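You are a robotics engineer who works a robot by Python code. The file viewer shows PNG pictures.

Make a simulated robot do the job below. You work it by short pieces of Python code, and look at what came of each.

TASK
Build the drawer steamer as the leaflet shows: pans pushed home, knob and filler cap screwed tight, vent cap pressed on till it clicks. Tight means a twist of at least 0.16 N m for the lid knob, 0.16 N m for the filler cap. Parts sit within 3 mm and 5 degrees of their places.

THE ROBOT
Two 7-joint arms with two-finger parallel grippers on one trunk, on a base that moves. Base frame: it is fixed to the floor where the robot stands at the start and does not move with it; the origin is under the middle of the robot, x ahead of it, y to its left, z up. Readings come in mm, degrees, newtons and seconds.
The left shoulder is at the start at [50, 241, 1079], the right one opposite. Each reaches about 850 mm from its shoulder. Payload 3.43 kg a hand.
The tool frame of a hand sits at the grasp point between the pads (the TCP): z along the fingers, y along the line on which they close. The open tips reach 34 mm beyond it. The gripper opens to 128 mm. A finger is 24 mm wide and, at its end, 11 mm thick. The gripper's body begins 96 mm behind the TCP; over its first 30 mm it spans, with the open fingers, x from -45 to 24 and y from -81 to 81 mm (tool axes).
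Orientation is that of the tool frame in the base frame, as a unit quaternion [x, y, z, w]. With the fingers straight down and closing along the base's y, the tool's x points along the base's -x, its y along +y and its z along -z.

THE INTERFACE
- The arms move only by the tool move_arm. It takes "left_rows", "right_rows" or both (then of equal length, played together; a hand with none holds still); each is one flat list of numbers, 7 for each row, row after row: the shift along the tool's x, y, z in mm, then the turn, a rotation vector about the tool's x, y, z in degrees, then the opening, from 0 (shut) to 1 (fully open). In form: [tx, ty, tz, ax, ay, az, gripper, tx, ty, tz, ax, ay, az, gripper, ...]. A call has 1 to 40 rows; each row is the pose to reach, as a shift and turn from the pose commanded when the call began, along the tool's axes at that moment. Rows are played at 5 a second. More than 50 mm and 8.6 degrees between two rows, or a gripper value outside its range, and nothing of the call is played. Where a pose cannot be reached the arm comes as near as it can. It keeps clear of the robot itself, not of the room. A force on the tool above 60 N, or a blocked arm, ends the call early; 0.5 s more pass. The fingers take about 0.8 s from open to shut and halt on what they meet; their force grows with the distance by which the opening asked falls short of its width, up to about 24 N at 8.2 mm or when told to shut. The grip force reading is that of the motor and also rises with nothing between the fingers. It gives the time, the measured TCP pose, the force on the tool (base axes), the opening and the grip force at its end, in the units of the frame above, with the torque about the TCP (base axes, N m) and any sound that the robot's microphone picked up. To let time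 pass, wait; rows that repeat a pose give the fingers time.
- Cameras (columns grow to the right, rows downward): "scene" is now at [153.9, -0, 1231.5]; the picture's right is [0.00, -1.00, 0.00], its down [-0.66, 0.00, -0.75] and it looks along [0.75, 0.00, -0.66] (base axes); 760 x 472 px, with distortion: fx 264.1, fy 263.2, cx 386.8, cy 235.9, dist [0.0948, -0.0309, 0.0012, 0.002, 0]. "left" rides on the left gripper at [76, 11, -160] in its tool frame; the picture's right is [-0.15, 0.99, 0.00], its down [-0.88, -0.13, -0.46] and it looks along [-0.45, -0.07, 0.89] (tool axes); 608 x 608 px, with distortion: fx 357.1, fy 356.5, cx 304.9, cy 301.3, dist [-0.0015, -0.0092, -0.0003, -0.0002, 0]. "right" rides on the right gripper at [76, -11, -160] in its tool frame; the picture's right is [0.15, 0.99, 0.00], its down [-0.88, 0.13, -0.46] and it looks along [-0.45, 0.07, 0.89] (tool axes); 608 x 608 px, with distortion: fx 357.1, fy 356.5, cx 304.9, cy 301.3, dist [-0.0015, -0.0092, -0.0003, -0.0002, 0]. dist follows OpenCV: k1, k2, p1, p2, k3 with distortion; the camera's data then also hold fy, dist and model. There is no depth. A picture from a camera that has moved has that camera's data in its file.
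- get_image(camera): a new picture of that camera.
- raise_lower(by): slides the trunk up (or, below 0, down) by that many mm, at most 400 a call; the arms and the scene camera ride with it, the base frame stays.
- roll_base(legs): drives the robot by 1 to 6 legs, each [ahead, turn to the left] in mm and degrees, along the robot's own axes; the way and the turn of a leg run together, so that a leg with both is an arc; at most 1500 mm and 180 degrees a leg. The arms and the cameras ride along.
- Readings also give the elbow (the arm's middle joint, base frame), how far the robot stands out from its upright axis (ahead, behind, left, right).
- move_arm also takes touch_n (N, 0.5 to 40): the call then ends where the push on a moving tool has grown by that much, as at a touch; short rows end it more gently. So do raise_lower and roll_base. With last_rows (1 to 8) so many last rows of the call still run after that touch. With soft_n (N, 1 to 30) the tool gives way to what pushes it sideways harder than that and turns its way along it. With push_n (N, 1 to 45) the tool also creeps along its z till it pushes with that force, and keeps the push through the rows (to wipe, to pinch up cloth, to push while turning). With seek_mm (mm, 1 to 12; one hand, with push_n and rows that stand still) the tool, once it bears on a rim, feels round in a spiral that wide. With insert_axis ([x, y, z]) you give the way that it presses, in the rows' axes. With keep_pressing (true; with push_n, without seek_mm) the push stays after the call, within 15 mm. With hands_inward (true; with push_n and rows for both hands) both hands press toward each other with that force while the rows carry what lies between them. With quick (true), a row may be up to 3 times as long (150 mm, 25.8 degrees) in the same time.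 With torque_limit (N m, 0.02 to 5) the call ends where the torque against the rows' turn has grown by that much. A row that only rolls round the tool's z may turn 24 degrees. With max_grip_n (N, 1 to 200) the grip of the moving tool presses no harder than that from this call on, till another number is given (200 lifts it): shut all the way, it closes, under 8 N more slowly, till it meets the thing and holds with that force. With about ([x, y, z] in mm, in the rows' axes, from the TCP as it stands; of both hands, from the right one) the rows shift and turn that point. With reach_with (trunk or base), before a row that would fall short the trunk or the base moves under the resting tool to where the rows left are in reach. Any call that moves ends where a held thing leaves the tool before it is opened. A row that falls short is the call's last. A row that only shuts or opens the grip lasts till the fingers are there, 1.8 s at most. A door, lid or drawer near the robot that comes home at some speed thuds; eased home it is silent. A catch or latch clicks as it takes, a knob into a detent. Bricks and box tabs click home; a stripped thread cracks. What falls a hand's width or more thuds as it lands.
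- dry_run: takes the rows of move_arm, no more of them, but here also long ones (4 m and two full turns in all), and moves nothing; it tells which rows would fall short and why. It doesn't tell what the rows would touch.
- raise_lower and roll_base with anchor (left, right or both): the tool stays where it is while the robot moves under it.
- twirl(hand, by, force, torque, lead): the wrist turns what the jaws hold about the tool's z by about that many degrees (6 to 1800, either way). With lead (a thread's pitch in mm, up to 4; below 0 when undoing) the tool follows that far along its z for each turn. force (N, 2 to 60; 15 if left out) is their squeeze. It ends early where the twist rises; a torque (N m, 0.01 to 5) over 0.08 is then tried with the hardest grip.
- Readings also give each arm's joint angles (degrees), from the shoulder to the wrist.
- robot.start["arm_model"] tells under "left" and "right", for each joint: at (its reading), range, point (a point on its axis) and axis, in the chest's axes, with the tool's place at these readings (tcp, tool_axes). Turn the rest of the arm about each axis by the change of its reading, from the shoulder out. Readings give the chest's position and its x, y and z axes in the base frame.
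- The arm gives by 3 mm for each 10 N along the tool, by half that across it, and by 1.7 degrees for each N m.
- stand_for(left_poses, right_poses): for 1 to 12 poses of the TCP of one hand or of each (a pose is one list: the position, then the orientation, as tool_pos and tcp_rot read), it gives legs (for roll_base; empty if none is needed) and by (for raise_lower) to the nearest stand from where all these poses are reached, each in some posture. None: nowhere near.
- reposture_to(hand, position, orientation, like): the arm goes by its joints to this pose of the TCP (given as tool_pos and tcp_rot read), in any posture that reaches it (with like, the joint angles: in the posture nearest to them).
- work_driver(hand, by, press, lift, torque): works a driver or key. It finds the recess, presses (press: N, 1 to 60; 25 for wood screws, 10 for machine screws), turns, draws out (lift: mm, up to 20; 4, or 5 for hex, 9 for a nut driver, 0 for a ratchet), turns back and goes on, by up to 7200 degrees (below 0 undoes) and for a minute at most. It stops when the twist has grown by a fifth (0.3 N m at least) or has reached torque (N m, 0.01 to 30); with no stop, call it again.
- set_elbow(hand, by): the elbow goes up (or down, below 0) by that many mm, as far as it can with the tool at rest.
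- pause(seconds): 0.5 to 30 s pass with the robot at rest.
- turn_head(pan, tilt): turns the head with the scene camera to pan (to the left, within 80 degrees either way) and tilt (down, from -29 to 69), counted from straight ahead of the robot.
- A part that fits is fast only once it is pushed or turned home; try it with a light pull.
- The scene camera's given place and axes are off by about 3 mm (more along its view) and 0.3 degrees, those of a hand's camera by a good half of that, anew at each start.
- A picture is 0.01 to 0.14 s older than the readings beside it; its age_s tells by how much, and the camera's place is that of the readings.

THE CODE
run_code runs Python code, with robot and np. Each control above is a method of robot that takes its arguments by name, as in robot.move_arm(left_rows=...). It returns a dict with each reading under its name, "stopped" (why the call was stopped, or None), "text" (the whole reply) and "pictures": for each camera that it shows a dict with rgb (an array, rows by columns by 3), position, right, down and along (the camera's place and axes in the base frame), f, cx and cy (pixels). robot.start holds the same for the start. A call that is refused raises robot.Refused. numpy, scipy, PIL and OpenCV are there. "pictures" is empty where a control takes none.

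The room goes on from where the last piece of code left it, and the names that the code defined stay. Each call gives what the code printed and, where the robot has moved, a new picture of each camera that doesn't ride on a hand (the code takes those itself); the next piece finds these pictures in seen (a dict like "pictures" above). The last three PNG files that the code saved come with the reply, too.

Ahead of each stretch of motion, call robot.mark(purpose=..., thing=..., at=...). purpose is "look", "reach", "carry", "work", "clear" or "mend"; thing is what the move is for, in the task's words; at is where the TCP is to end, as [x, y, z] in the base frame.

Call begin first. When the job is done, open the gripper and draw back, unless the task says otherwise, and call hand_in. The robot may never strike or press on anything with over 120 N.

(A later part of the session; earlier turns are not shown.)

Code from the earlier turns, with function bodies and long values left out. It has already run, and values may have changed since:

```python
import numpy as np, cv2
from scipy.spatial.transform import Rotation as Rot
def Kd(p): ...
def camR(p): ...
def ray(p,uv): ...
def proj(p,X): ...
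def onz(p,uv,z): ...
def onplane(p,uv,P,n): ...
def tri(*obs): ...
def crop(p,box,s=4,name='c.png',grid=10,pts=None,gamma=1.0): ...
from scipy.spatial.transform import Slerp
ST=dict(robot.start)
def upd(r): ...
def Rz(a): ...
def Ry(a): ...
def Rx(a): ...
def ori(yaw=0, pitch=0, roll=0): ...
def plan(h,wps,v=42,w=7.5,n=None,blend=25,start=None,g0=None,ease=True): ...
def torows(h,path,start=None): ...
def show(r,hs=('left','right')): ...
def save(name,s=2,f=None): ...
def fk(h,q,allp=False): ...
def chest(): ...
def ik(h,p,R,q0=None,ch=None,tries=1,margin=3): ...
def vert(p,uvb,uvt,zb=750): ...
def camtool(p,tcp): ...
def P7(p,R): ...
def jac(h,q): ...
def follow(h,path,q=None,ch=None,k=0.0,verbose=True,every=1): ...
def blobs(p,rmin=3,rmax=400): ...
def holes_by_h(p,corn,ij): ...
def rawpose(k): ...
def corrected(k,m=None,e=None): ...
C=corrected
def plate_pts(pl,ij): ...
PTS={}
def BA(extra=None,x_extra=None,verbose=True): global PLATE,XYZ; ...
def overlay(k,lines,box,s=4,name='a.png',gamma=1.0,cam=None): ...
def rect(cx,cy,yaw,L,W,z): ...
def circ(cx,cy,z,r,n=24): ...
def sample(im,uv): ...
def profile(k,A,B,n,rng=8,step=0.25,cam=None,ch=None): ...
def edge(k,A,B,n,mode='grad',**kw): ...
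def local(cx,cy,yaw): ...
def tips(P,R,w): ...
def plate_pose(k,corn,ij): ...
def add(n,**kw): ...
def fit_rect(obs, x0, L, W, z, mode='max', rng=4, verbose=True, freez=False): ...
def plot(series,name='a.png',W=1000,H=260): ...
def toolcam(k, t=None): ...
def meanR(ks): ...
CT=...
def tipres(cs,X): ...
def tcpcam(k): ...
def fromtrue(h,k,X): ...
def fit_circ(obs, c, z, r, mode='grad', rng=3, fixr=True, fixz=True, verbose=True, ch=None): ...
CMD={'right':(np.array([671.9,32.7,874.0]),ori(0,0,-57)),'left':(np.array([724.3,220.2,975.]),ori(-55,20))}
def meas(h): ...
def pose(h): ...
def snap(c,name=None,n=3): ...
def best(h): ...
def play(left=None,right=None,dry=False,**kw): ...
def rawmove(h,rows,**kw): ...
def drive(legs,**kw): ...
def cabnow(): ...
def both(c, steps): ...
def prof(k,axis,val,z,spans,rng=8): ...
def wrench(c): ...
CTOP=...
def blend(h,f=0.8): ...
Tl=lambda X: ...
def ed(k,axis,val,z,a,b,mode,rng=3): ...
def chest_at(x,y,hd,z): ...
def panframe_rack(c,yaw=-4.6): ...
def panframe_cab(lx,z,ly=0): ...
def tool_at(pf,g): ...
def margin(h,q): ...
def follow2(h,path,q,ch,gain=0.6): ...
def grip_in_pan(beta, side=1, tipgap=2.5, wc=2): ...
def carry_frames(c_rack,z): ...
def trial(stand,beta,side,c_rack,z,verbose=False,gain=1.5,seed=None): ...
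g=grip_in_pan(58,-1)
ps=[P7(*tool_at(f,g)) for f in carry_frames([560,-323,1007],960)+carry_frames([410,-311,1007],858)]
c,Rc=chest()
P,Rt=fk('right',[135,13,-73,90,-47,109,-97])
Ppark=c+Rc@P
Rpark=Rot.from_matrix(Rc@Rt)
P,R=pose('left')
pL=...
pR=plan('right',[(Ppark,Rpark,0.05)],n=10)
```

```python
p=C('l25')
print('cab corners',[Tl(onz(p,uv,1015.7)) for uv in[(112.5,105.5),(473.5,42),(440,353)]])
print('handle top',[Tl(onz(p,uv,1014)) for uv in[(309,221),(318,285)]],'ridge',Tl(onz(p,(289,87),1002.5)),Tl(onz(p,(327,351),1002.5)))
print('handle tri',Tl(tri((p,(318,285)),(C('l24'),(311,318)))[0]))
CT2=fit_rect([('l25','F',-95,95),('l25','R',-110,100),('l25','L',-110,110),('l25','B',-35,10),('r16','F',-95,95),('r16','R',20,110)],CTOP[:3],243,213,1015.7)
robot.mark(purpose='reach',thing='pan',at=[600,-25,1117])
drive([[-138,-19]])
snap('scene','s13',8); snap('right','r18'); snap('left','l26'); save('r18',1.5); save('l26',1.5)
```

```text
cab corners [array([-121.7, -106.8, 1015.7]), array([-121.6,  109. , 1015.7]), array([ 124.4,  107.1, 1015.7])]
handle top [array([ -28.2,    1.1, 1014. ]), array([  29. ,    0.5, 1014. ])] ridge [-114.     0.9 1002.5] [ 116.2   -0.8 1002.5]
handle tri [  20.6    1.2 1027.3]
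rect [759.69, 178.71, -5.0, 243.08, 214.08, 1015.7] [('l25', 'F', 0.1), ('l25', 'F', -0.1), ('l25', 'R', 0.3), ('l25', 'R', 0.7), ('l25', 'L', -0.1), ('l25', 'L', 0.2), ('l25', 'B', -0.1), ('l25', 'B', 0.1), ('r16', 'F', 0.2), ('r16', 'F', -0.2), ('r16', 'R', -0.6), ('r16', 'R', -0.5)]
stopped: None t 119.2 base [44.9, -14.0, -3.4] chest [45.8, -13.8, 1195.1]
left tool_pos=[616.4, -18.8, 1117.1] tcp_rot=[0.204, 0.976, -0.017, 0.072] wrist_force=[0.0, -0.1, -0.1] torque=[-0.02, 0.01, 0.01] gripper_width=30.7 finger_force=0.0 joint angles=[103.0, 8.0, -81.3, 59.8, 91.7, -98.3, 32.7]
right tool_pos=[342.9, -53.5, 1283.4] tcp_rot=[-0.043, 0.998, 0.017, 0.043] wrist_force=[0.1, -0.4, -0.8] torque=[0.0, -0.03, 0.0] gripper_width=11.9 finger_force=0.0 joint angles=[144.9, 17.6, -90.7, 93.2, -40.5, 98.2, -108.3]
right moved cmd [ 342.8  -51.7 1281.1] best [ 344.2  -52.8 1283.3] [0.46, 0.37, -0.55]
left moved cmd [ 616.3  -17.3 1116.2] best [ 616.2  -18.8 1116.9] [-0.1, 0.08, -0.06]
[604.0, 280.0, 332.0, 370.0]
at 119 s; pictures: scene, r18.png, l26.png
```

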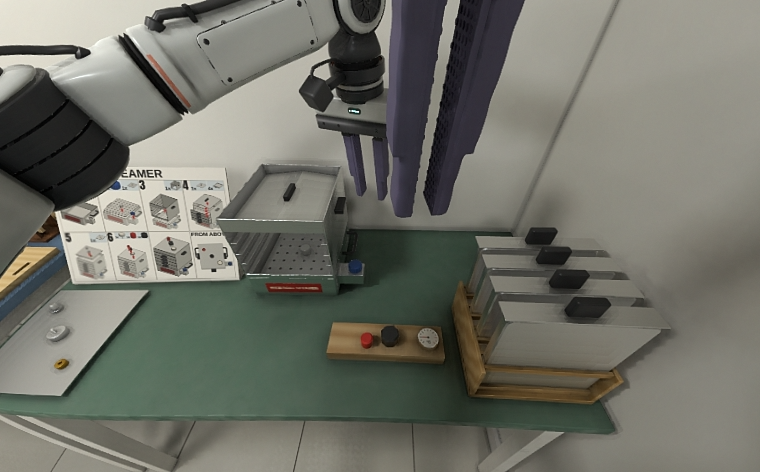

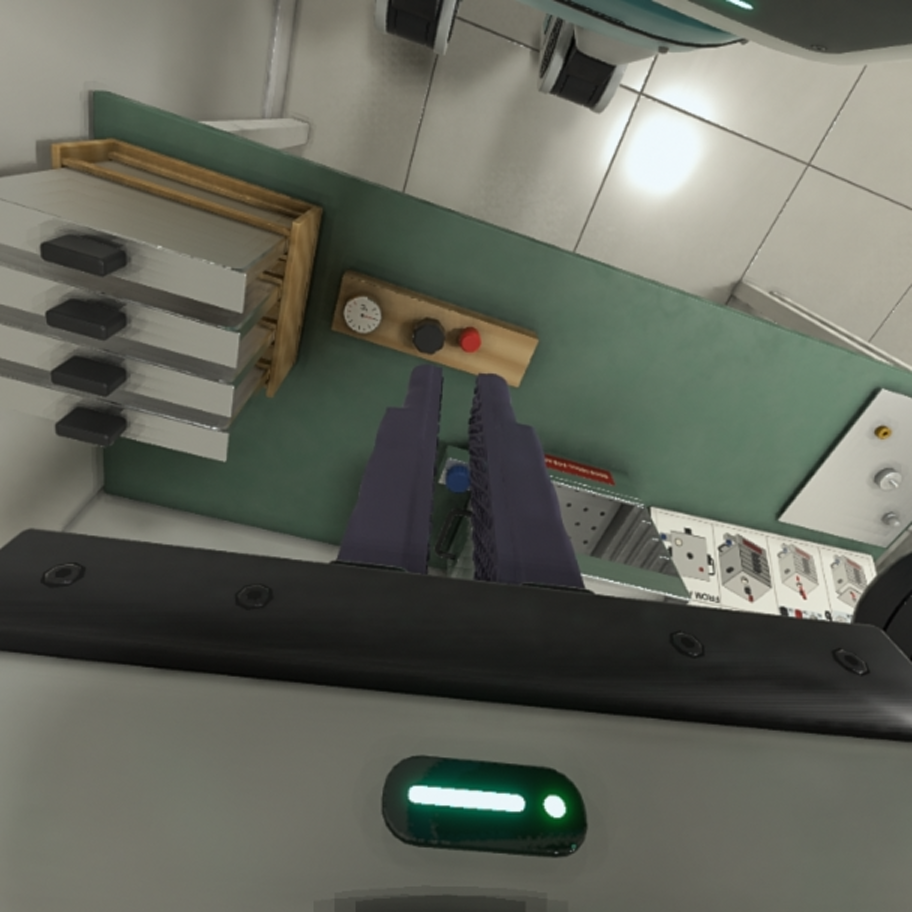

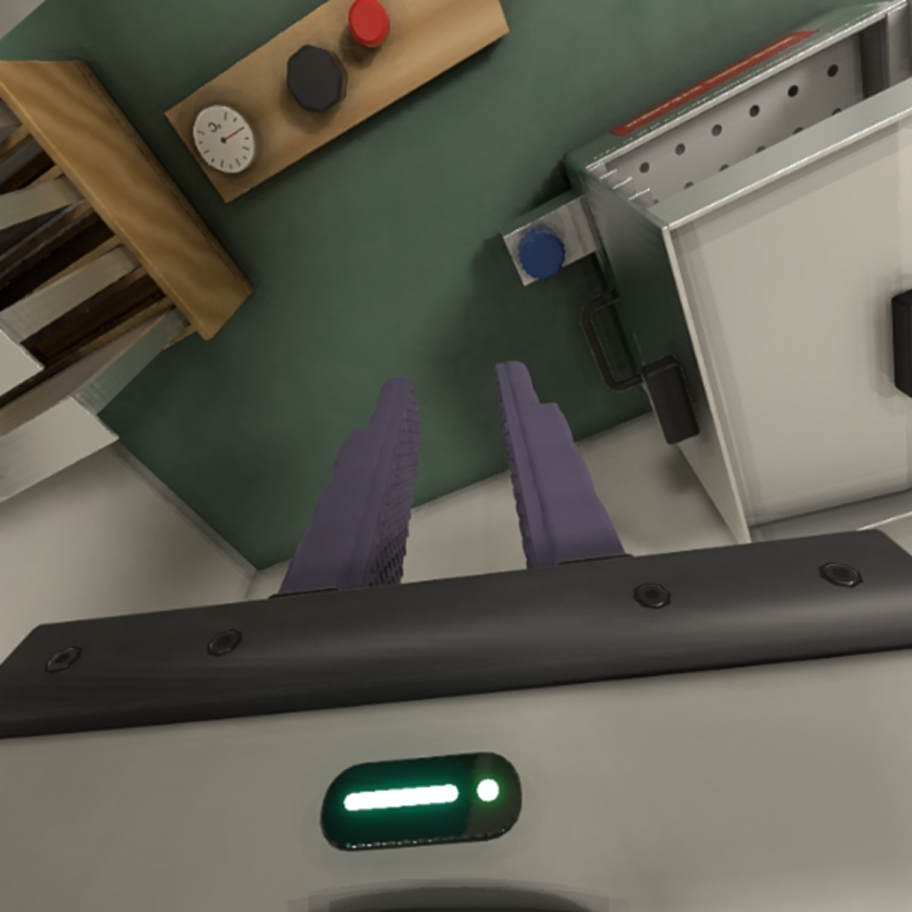

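```python
crop('r18',(0,100,230,320),6,'a.png',gamma=.8)
crop('l26',(360,0,608,280),5,'b.png',gamma=.8)
crop('s13',(210,155,380,305),8,'c.png',gamma=.8)
```

```text
at 119 s; pictures: a.png, b.png, c.png
```

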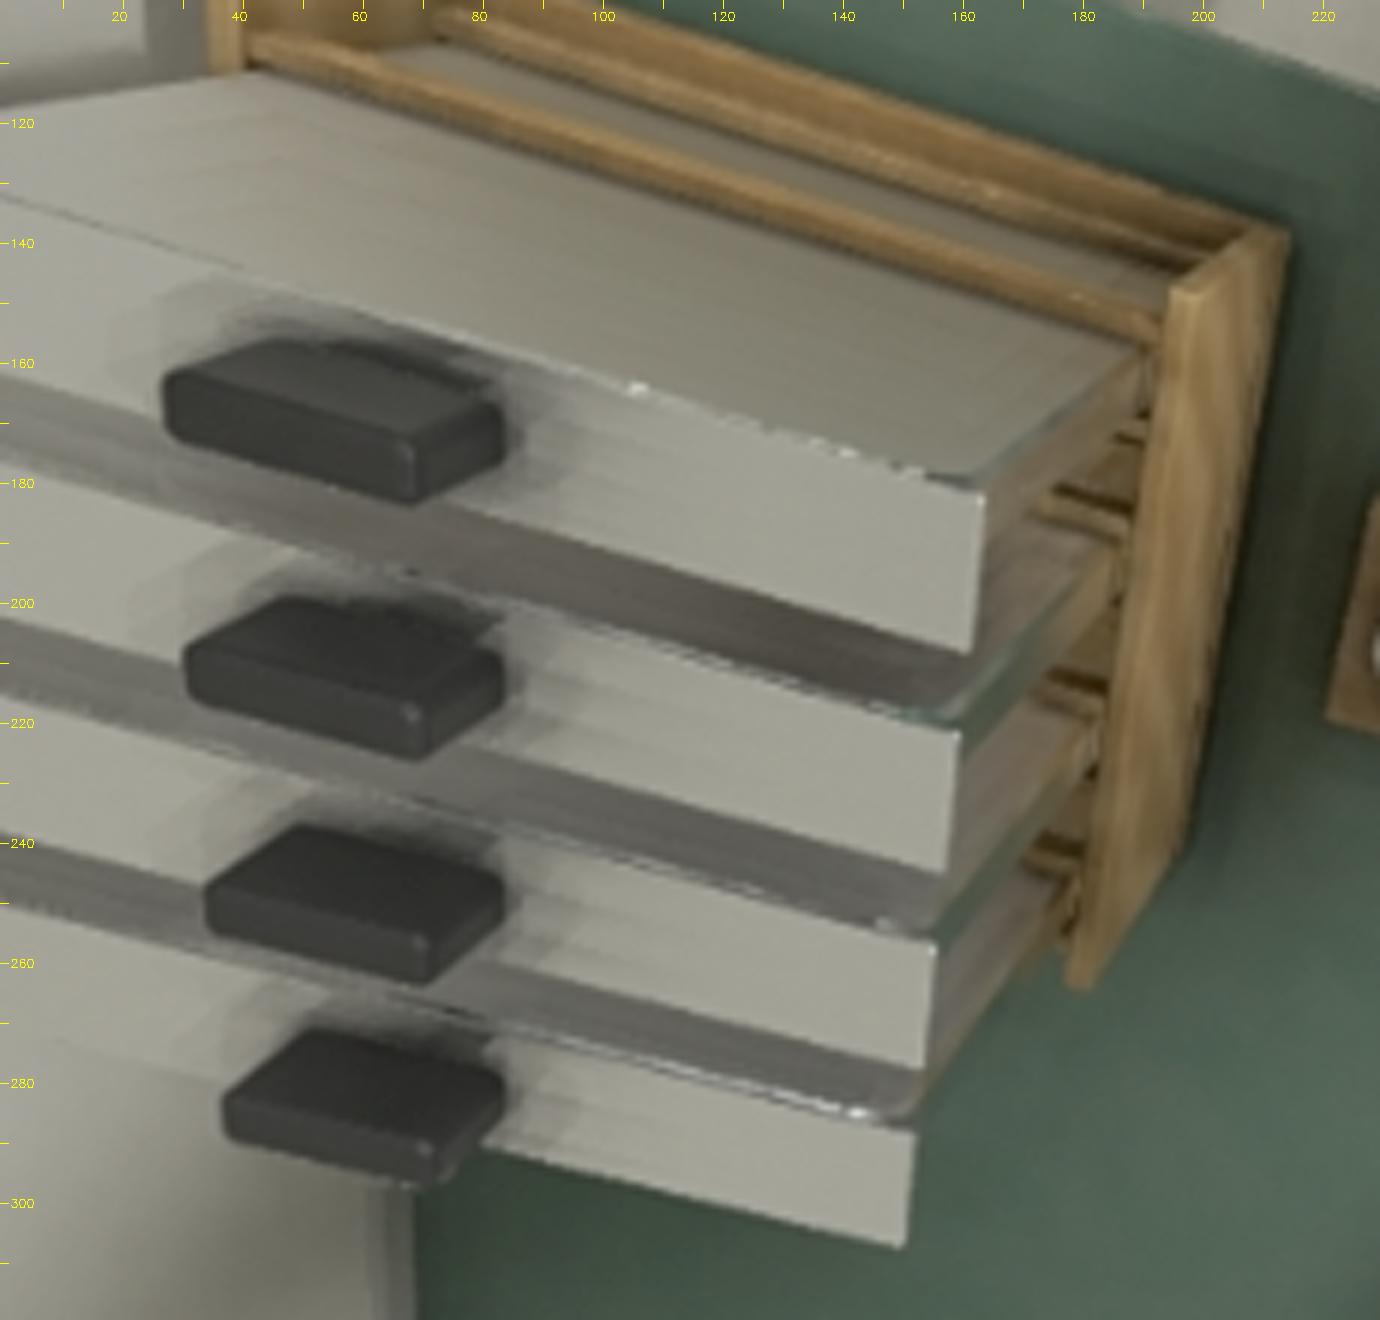

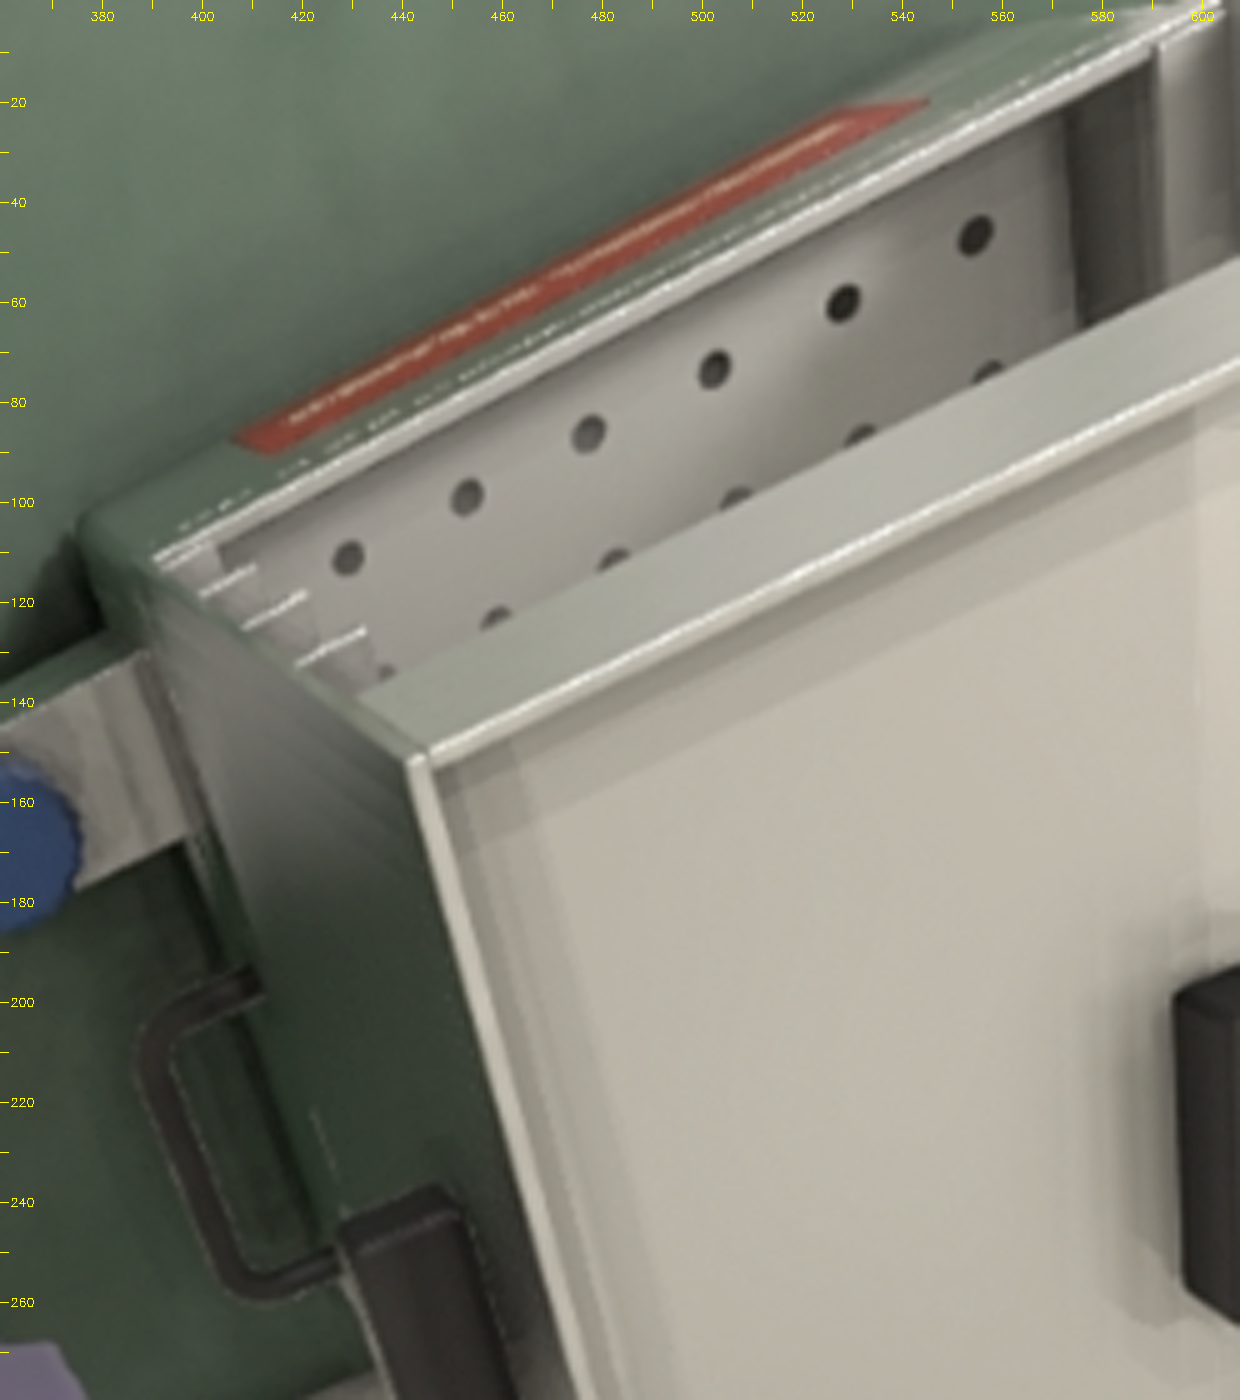

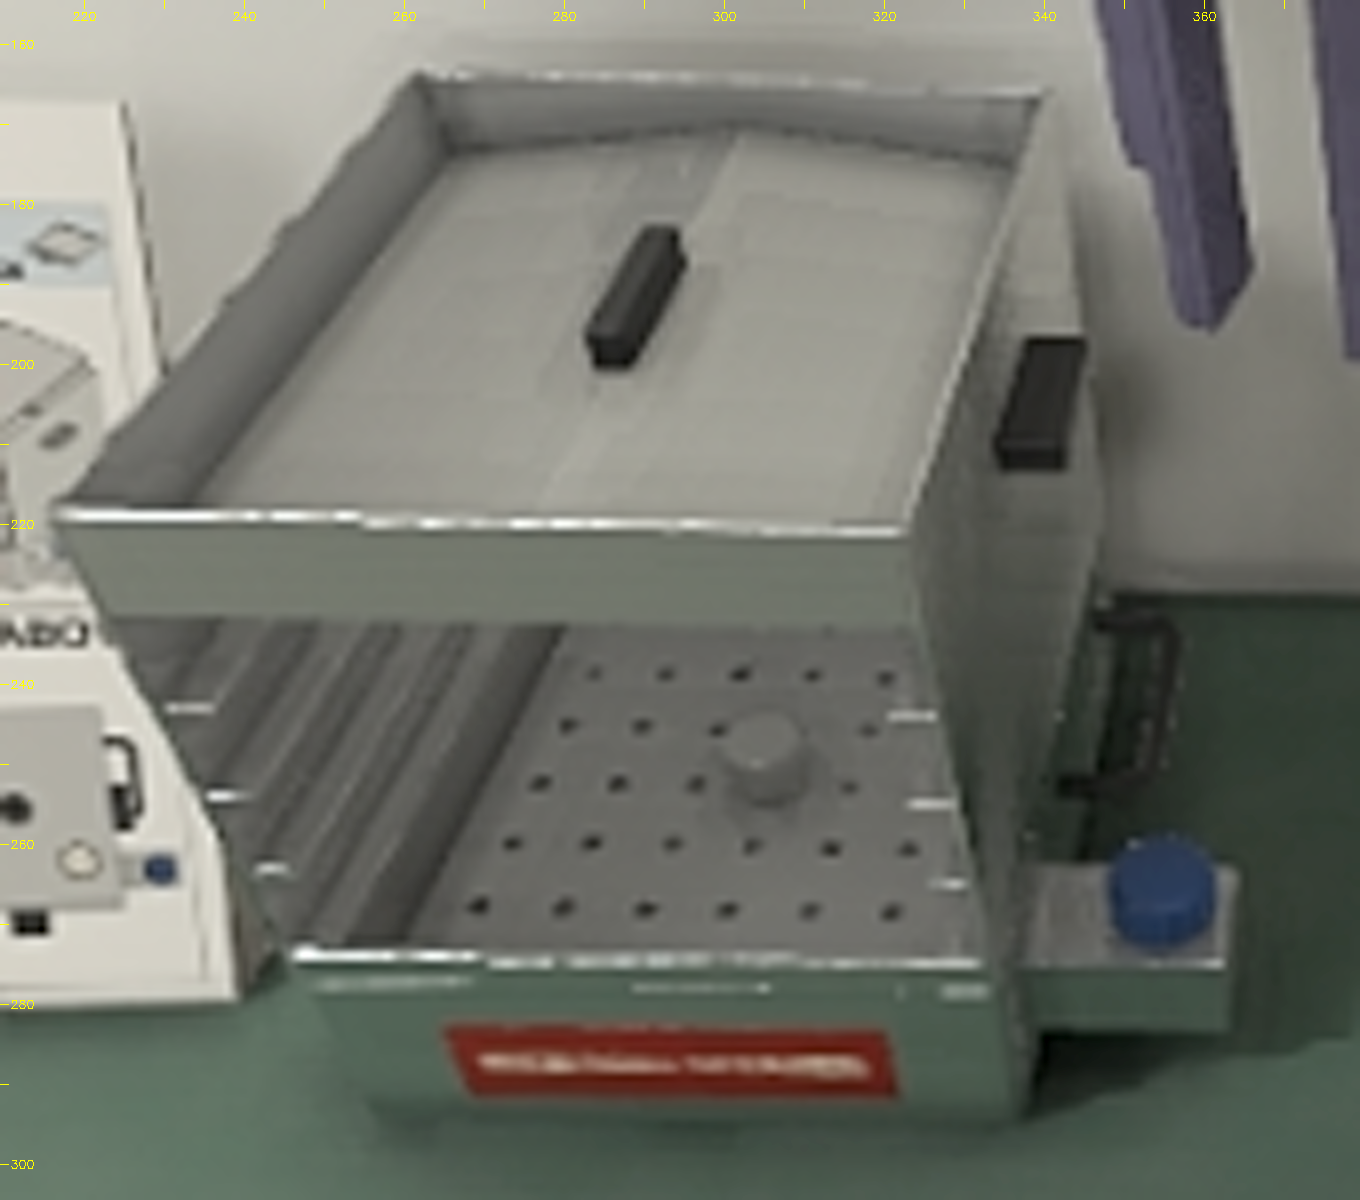

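```python
CTOP=np.array([760.2,178.4,-4.85,243,213,1015.7])
Lt=local(*CTOP[:3]); ex=Rz(CTOP[2]).apply([1,0,0]); ey=Rz(CTOP[2]).apply([0,1,0])
Tl=lambda X:Rz(-CTOP[2]).apply(np.array(X)-[CTOP[0],CTOP[1],0])
fp=lambda k,uv,x=-123:Tl(onplane(C(k),uv,Lt(x,0,0),ex))
print('s13',[fp('s13',uv) for uv in[(217,218.5),(323,221),(224,231.7),(322,233),(246,273.7),(331,275)]])
print('runners L',[fp('s13',uv,-121) for uv in[(236,243),(240,253.8),(245,263)]],'R',[fp('s13',uv,-121) for uv in[(320.7,244),(323,255),(326,265)]])
for a,b,c in(((320.7,244),(432.5,125.5),0),((323,255),(420.7,118.3),0),((326,265),(410.3,113),0)): X,e=tri((C('s13'),a),(C('l26'),b)); print(Tl(X),e)
print('l2 (on the table, +64)',[Rz(8.15).apply(onplane(C('l2'),uv,local(751,-158.7,-8.15)(-121,0,0),Rz(-8.15).apply([1,0,0]))-[751,-158.7,-64]) for uv in[(79,235),(68,256),(56,280),(42.5,306.7)]])
add('p1a',r18=(163.7,181.5)); add('p1b',r18=(161.3,208.7)); add('p2a',r18=(159.7,221.3)); add('p2b',r18=(157.3,245.3)); add('p3a',r18=(155.7,256.7)); add('p3b',r18=(153.5,278)); add('p4a',r18=(152,288.3),l26=(47,265)); add('p4b',r18=(150.3,307.5),l26=(79,292))
for n in['p1a','p1b','p2a','p2b','p3a','p3b','p4a','p4b']: print(n,tri(*[(C(k),uv) for k,uv in PTS[n].items()]))
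crop('s13',(450,215,690,410),6,'a.png',gamma=.8)
crop('l26',(0,90,160,340),6,'b.png',gamma=.8)
```

```text
s13 [array([-123. ,  102. , 1016.6]), array([-123. , -108.4, 1016.1]), array([-123. ,  102.5,  981.6]), array([-123. , -101.1,  983.3]), array([-123. ,  104.1,  845.9]), array([-123. , -101.7,  845.4])]
runners L [array([-121. ,   91.7,  947.3]), array([-121. ,   95.3,  913.4]), array([-121. ,   94.9,  882.4])] R [array([-121. ,  -92.4,  948.9]), array([-121. ,  -92.1,  913.9]), array([-121. ,  -93.9,  879.6])]
[-120.6  -92.2  948.6] [0.0, 0.0]
[-120.6  -91.8  913.5] [0.1, 0.1]
[-120.2  -92.9  878.6] [0.7, 0.7]
l2 (on the table, +64) [array([-121. ,   91.5,  844.9]), array([-121. ,   91.3,  878.3]), array([-121. ,   91.6,  912.4]), array([-121. ,   91.8,  946. ])]
p1a (array([ 395. , -205.4, 1005.9]), [0.7, 0.9, 0.1, 1.4])
p1b (array([ 427. , -206.7, 1008. ]), [1.3, 0.6, 0.4, 2.1])
p2a (array([ 445. , -208.4, 1007.5]), [0.2, 1.1, 0.3, 1.2])
p2b (array([ 476.7, -210.4, 1008.7]), [0.5, 0.8, 0.7, 1.9])
p3a (array([ 494.7, -212.4, 1008. ]), [0.5, 1.4, 0.5, 1.4])
p3b (array([ 526.8, -214.8, 1008.5]), [1.1, 0.4, 0.6, 1.8])
p4a (array([ 544.3, -216.6, 1008.6]), [0.9, 0.3, 0.1, 0.1, 1.4, 0.7])
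p4b (array([ 575.6, -218.5, 1009.1]), [1.1, 0.2, 0.5, 0.5, 2.1, 0.8])
at 119 s; pictures: a.png, b.png
```

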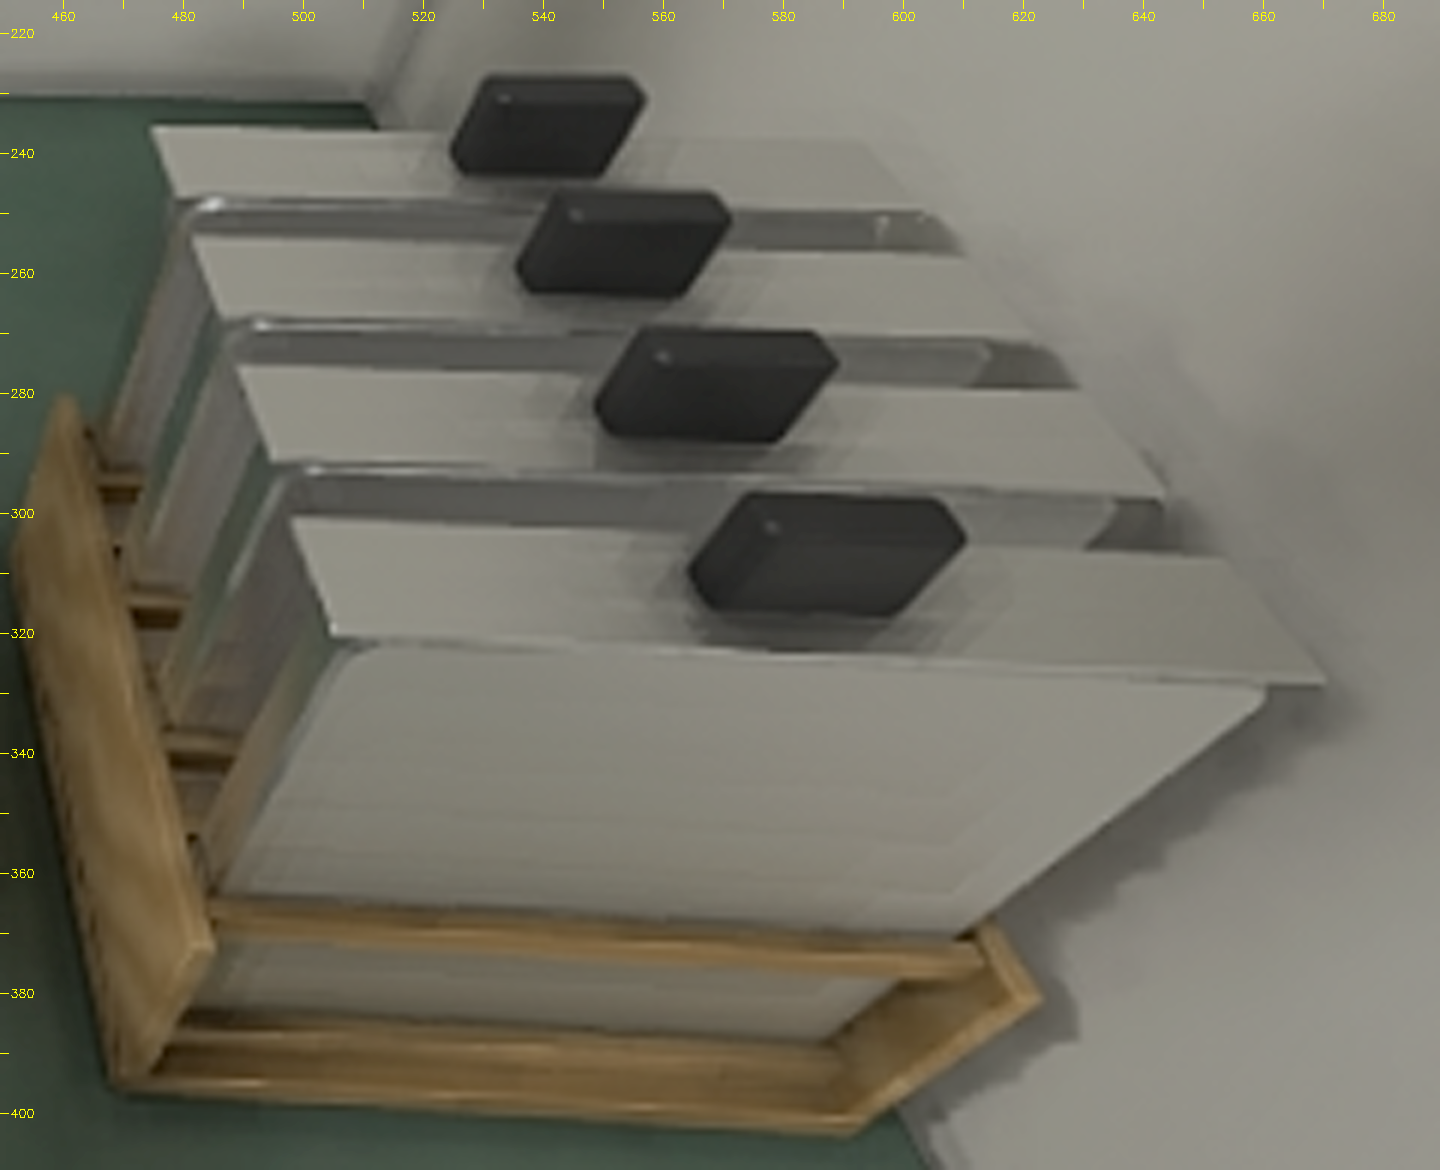

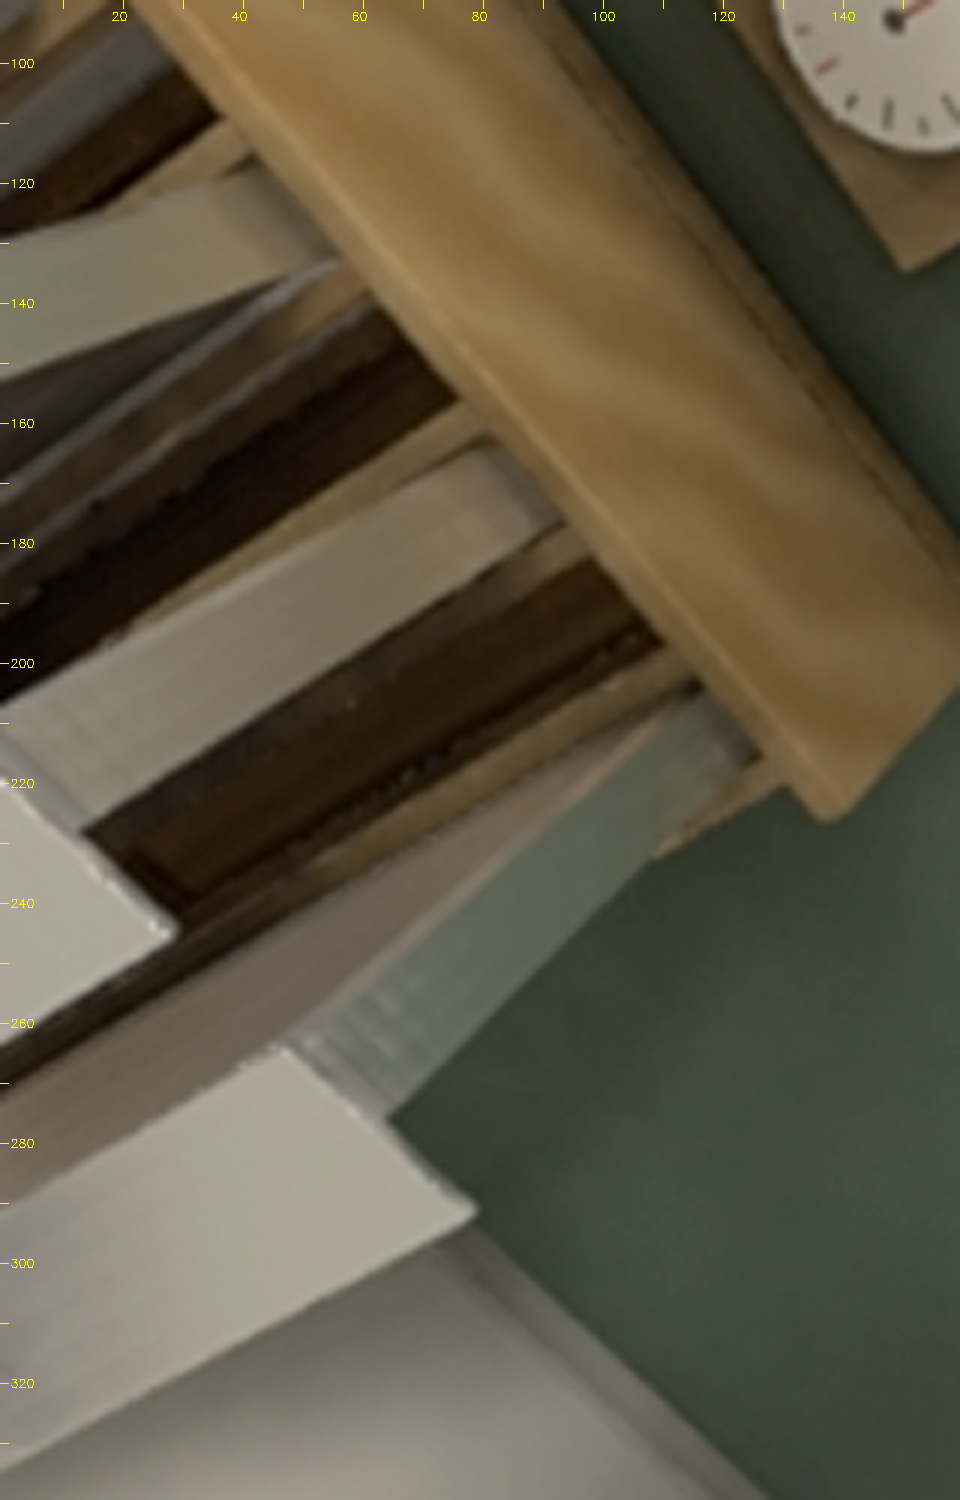

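```python
BETA=60; G=grip_in_pan(BETA,-1,tipgap=3,wc=2)
RACK=[np.array([402.6,-313,1007.5])+Rz(-4.5).apply([50*i,0,0]) for i in range(4)]
gp,gR_=tool_at(panframe_rack(RACK[0],-4.5),G); pre=gp+[0,30,45]; print(gp,pre)
blend('left',0.5)
pL=plan('left',[([520,-120,1120],Slerp([0,1],Rot.concatenate([CMD['left'][1],gR_]))(0.55),0.25),(pre,gR_,0.25)])
o=follow2('left',pL,ST['left_joint angles'],chest(),1.5)
for i in range(0,len(o),3): print(pL[i][0].round(),o[i][0].round(),o[i][1].round(),round(o[i][2],1))
print(o[-1][0])
play(left=pL,dry=True)
for seed in([56,1,-55,94,73,-55,161],[62,5,-60,94,85,-55,150]):
    e,q=ik('left',pre,gR_,seed)[0]; print(e,q.round())
    c,Rc=chest(); q0=np.array(ST['left_joint angles'])
    for t in np.linspace(0,1,6):
        P,Rt,pts=fk('left',q0+(q-q0)*t,True); print('   ',round(t,1),(c+Rc@P).round(),'cam',(c+Rc@(P+Rt@CT['l'][0])).round(),'elbow',(c+Rc@pts[3]).round())
```

```text
[ 404.6 -287.6 1037.9] [ 404.6 -257.6 1082.9]
[ 613.  -21. 1117.] [105.   8. -84.  59.  95. -97.  35.] [ 411.  227. 1275.] 0.0
[ 582.  -54. 1118.] [106.   6. -88.  55. 110. -95.  51.] [ 409.  216. 1283.] 0.0
[ 550.  -88. 1119.] [105.   7. -89.  58. 122. -89.  71.] [ 410.  225. 1278.] 0.0
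[ 517. -124. 1119.] [100.  12. -83.  68. 123. -80.  95.] [ 416.  248. 1248.] 0.0
[ 470. -180. 1104.] [ 93.  14. -81.  84. 119. -62. 123.] [ 419.  261. 1214.] 0.0
[ 423. -236. 1089.] [ 98.  13. -94.  97. 115. -32. 153.] [ 417.  257. 1235.] 0.0
[ 111.3    7.8 -110.9  101.8  129.7  -10.1  156.8]
18 rows: every row is in reach
2.4054506614462845e-05 [ 55.  -1. -52. 102.  66. -69. 169.]
    0.0 [ 617.  -18. 1116.] cam [ 531.   32. 1263.] elbow [ 413.  228. 1268.]
    0.2 [ 583.  -83. 1064.] cam [ 492.  -35. 1209.] elbow [ 421.  218. 1218.]
    0.4 [ 537. -144. 1034.] cam [ 451.  -95. 1181.] elbow [ 420.  209. 1167.]
    0.6 [ 486. -197. 1028.] cam [ 417. -140. 1181.] elbow [ 411.  200. 1118.]
    0.8 [ 440. -236. 1046.] cam [ 399. -162. 1202.] elbow [ 393.  192. 1070.]
    1.0 [ 405. -258. 1083.] cam [ 401. -156. 1229.] elbow [ 368.  185. 1026.]
1.3146194059308977e-05 [ 55.  -1. -52. 102.  66. -69. 169.]
    0.0 [ 617.  -18. 1116.] cam [ 531.   32. 1263.] elbow [ 413.  228. 1268.]
    0.2 [ 582.  -83. 1064.] cam [ 492.  -35. 1209.] elbow [ 421.  218. 1218.]
    0.4 [ 536. -144. 1034.] cam [ 451.  -95. 1181.] elbow [ 420.  209. 1167.]
    0.6 [ 486. -197. 1028.] cam [ 417. -140. 1181.] elbow [ 411.  200. 1118.]
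    0.8 [ 440. -236. 1046.] cam [ 399. -162. 1202.] elbow [ 393.  192. 1070.]
    1.0 [ 405. -258. 1083.] cam [ 401. -156. 1229.] elbow [ 368.  185. 1025.]
at 119 s; pictures: scene
```

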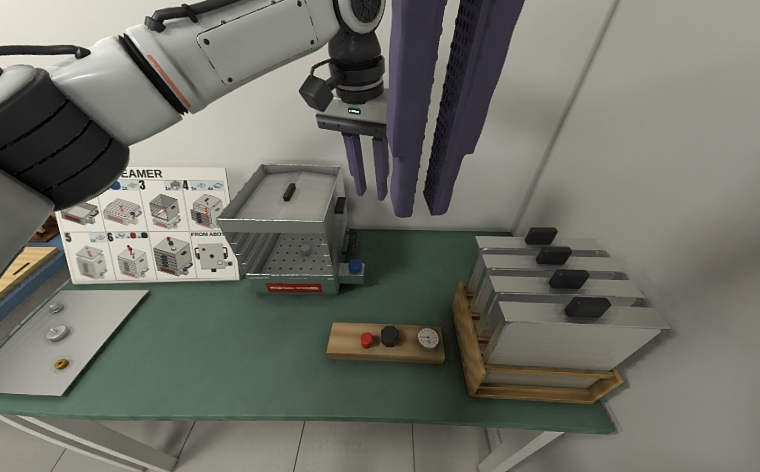

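```python
tgt=np.array([406,-232,1105.]); e,q=ik('left',tgt,gR_,[56,1,-50,100,73,-65,161])[0]; print(e,q.round())
for t in np.linspace(0,1,6):
    P,Rt,pts=fk('left',q0+(q-q0)*t,True); print('   ',round(t,1),'tip',(c+Rc@(P+Rt@[0,0,34])).round())
robot.mark(purpose='reach',thing='pan',at=list(gp))
def repo(h,p,R,q):
    r=upd(robot.reposture_to(hand=h,position=[float(x) for x in p],orientation=[float(x) for x in R.as_quat()],like=[float(x) for x in q])); CMD[h]=(np.array(p,float),R); show(r,[h]); print('best',best(h)[0],ST[h+'_elbow']); return r
repo('left',tgt,gR_,q)
snap('left','l27'); save('l27',2)
```

```text
3.537954824376713e-05 [ 52.  -2. -45. 105.  65. -78. 168.]
    0.0 tip [ 621.  -21. 1082.]
    0.2 tip [ 577.  -91. 1034.]
    0.4 tip [ 524. -155. 1011.]
    0.6 tip [ 471. -208. 1015.]
    0.8 tip [ 429. -245. 1043.]
    1.0 tip [ 404. -261. 1088.]
stopped: None t 122.4 base [44.6, -14.0, -3.4] chest [44.8, -14.2, 1198.3]
left tool_pos=[405.7, -232.5, 1105.0] tcp_rot=[-0.59, 0.634, -0.34, -0.368] wrist_force=[-0.4, 0.4, -0.1] torque=[-0.02, -0.03, 0.02] gripper_width=30.7 finger_force=0.0 joint angles=[107.3, 14.9, -103.7, 105.7, 114.6, -17.2, 168.3]
best [ 406.9 -232.1 1105.2] [406.6, 266.5, 1285.3]
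at 122 s; pictures: scene, l27.png
```

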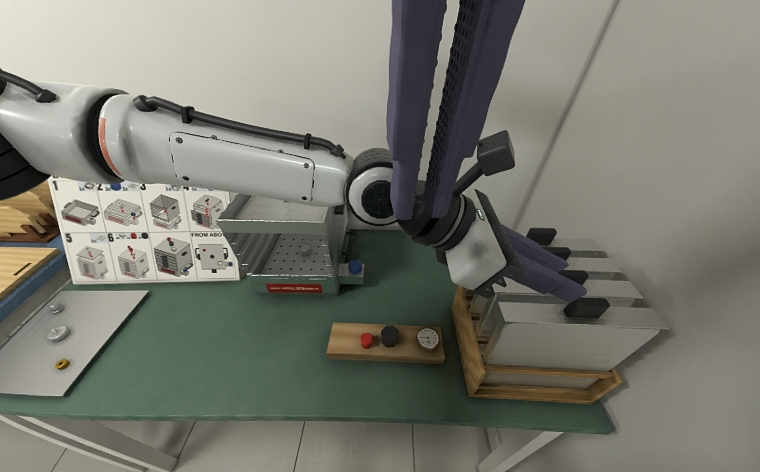

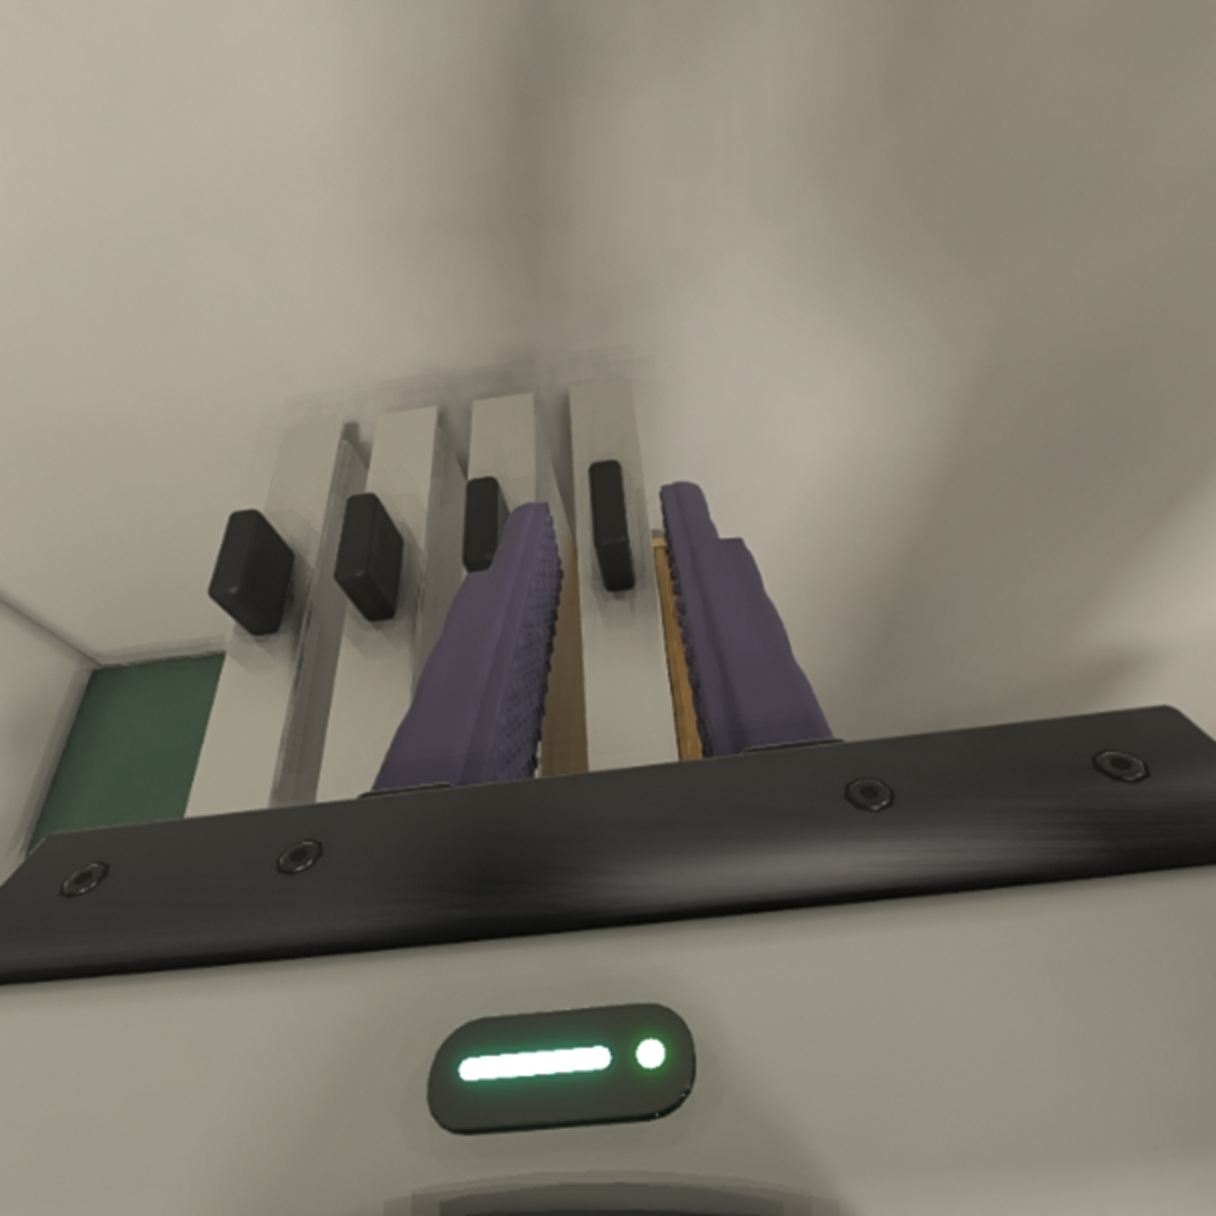

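```python
def box(F,lo,hi):
    P,R=F; cs=np.array([[x,y,z] for x in(lo[0],hi[0]) for y in(lo[1],hi[1]) for z in(lo[2],hi[2])]); W=P+R.apply(cs)
    return [W[[i,j]] for i in range(8) for j in range(i+1,8) if bin(i^j).count('1')==1]
def panlines(F,hl=32): return box(F,(-hl,-20,-6),(0,20,6))+box(F,(0,-107,-16),(0.01,107,16))+box(F,(2,-103,-16),(240,103,4))
L=[l for c_ in RACK for l in panlines(panframe_rack(c_,-4.5))[:24]]
overlay('l27',L,(80,170,380,420),5,'a.png',gamma=.8)
overlay('r18',[l for c_ in RACK for l in panlines(panframe_rack(c_,-4.5))[:24]]+panlines(panframe_rack(RACK[0],-4.5))[24:],(0,100,230,320),6,'b.png',gamma=.8)
T=[tool_at(f,G) for f in carry_frames(RACK[0],947+22)]
pL=plan('left',[(p,R,0) for p,R in T],v=45,w=8,ease=False); play(left=pL,dry=True)
```

```text
26 rows: left hand would fall short: row 20, 21, 22, 23, 24, 25, 26 (row 20: joint 3, 5 at its end (1 is at the shoulder); short by 4.0 mm and 1.0 degrees; another posture of the arm reaches the last pose; with reach_with the robot looks for a place from which the rows are in reach)
at 122 s; pictures: scene, a.png, b.png
```

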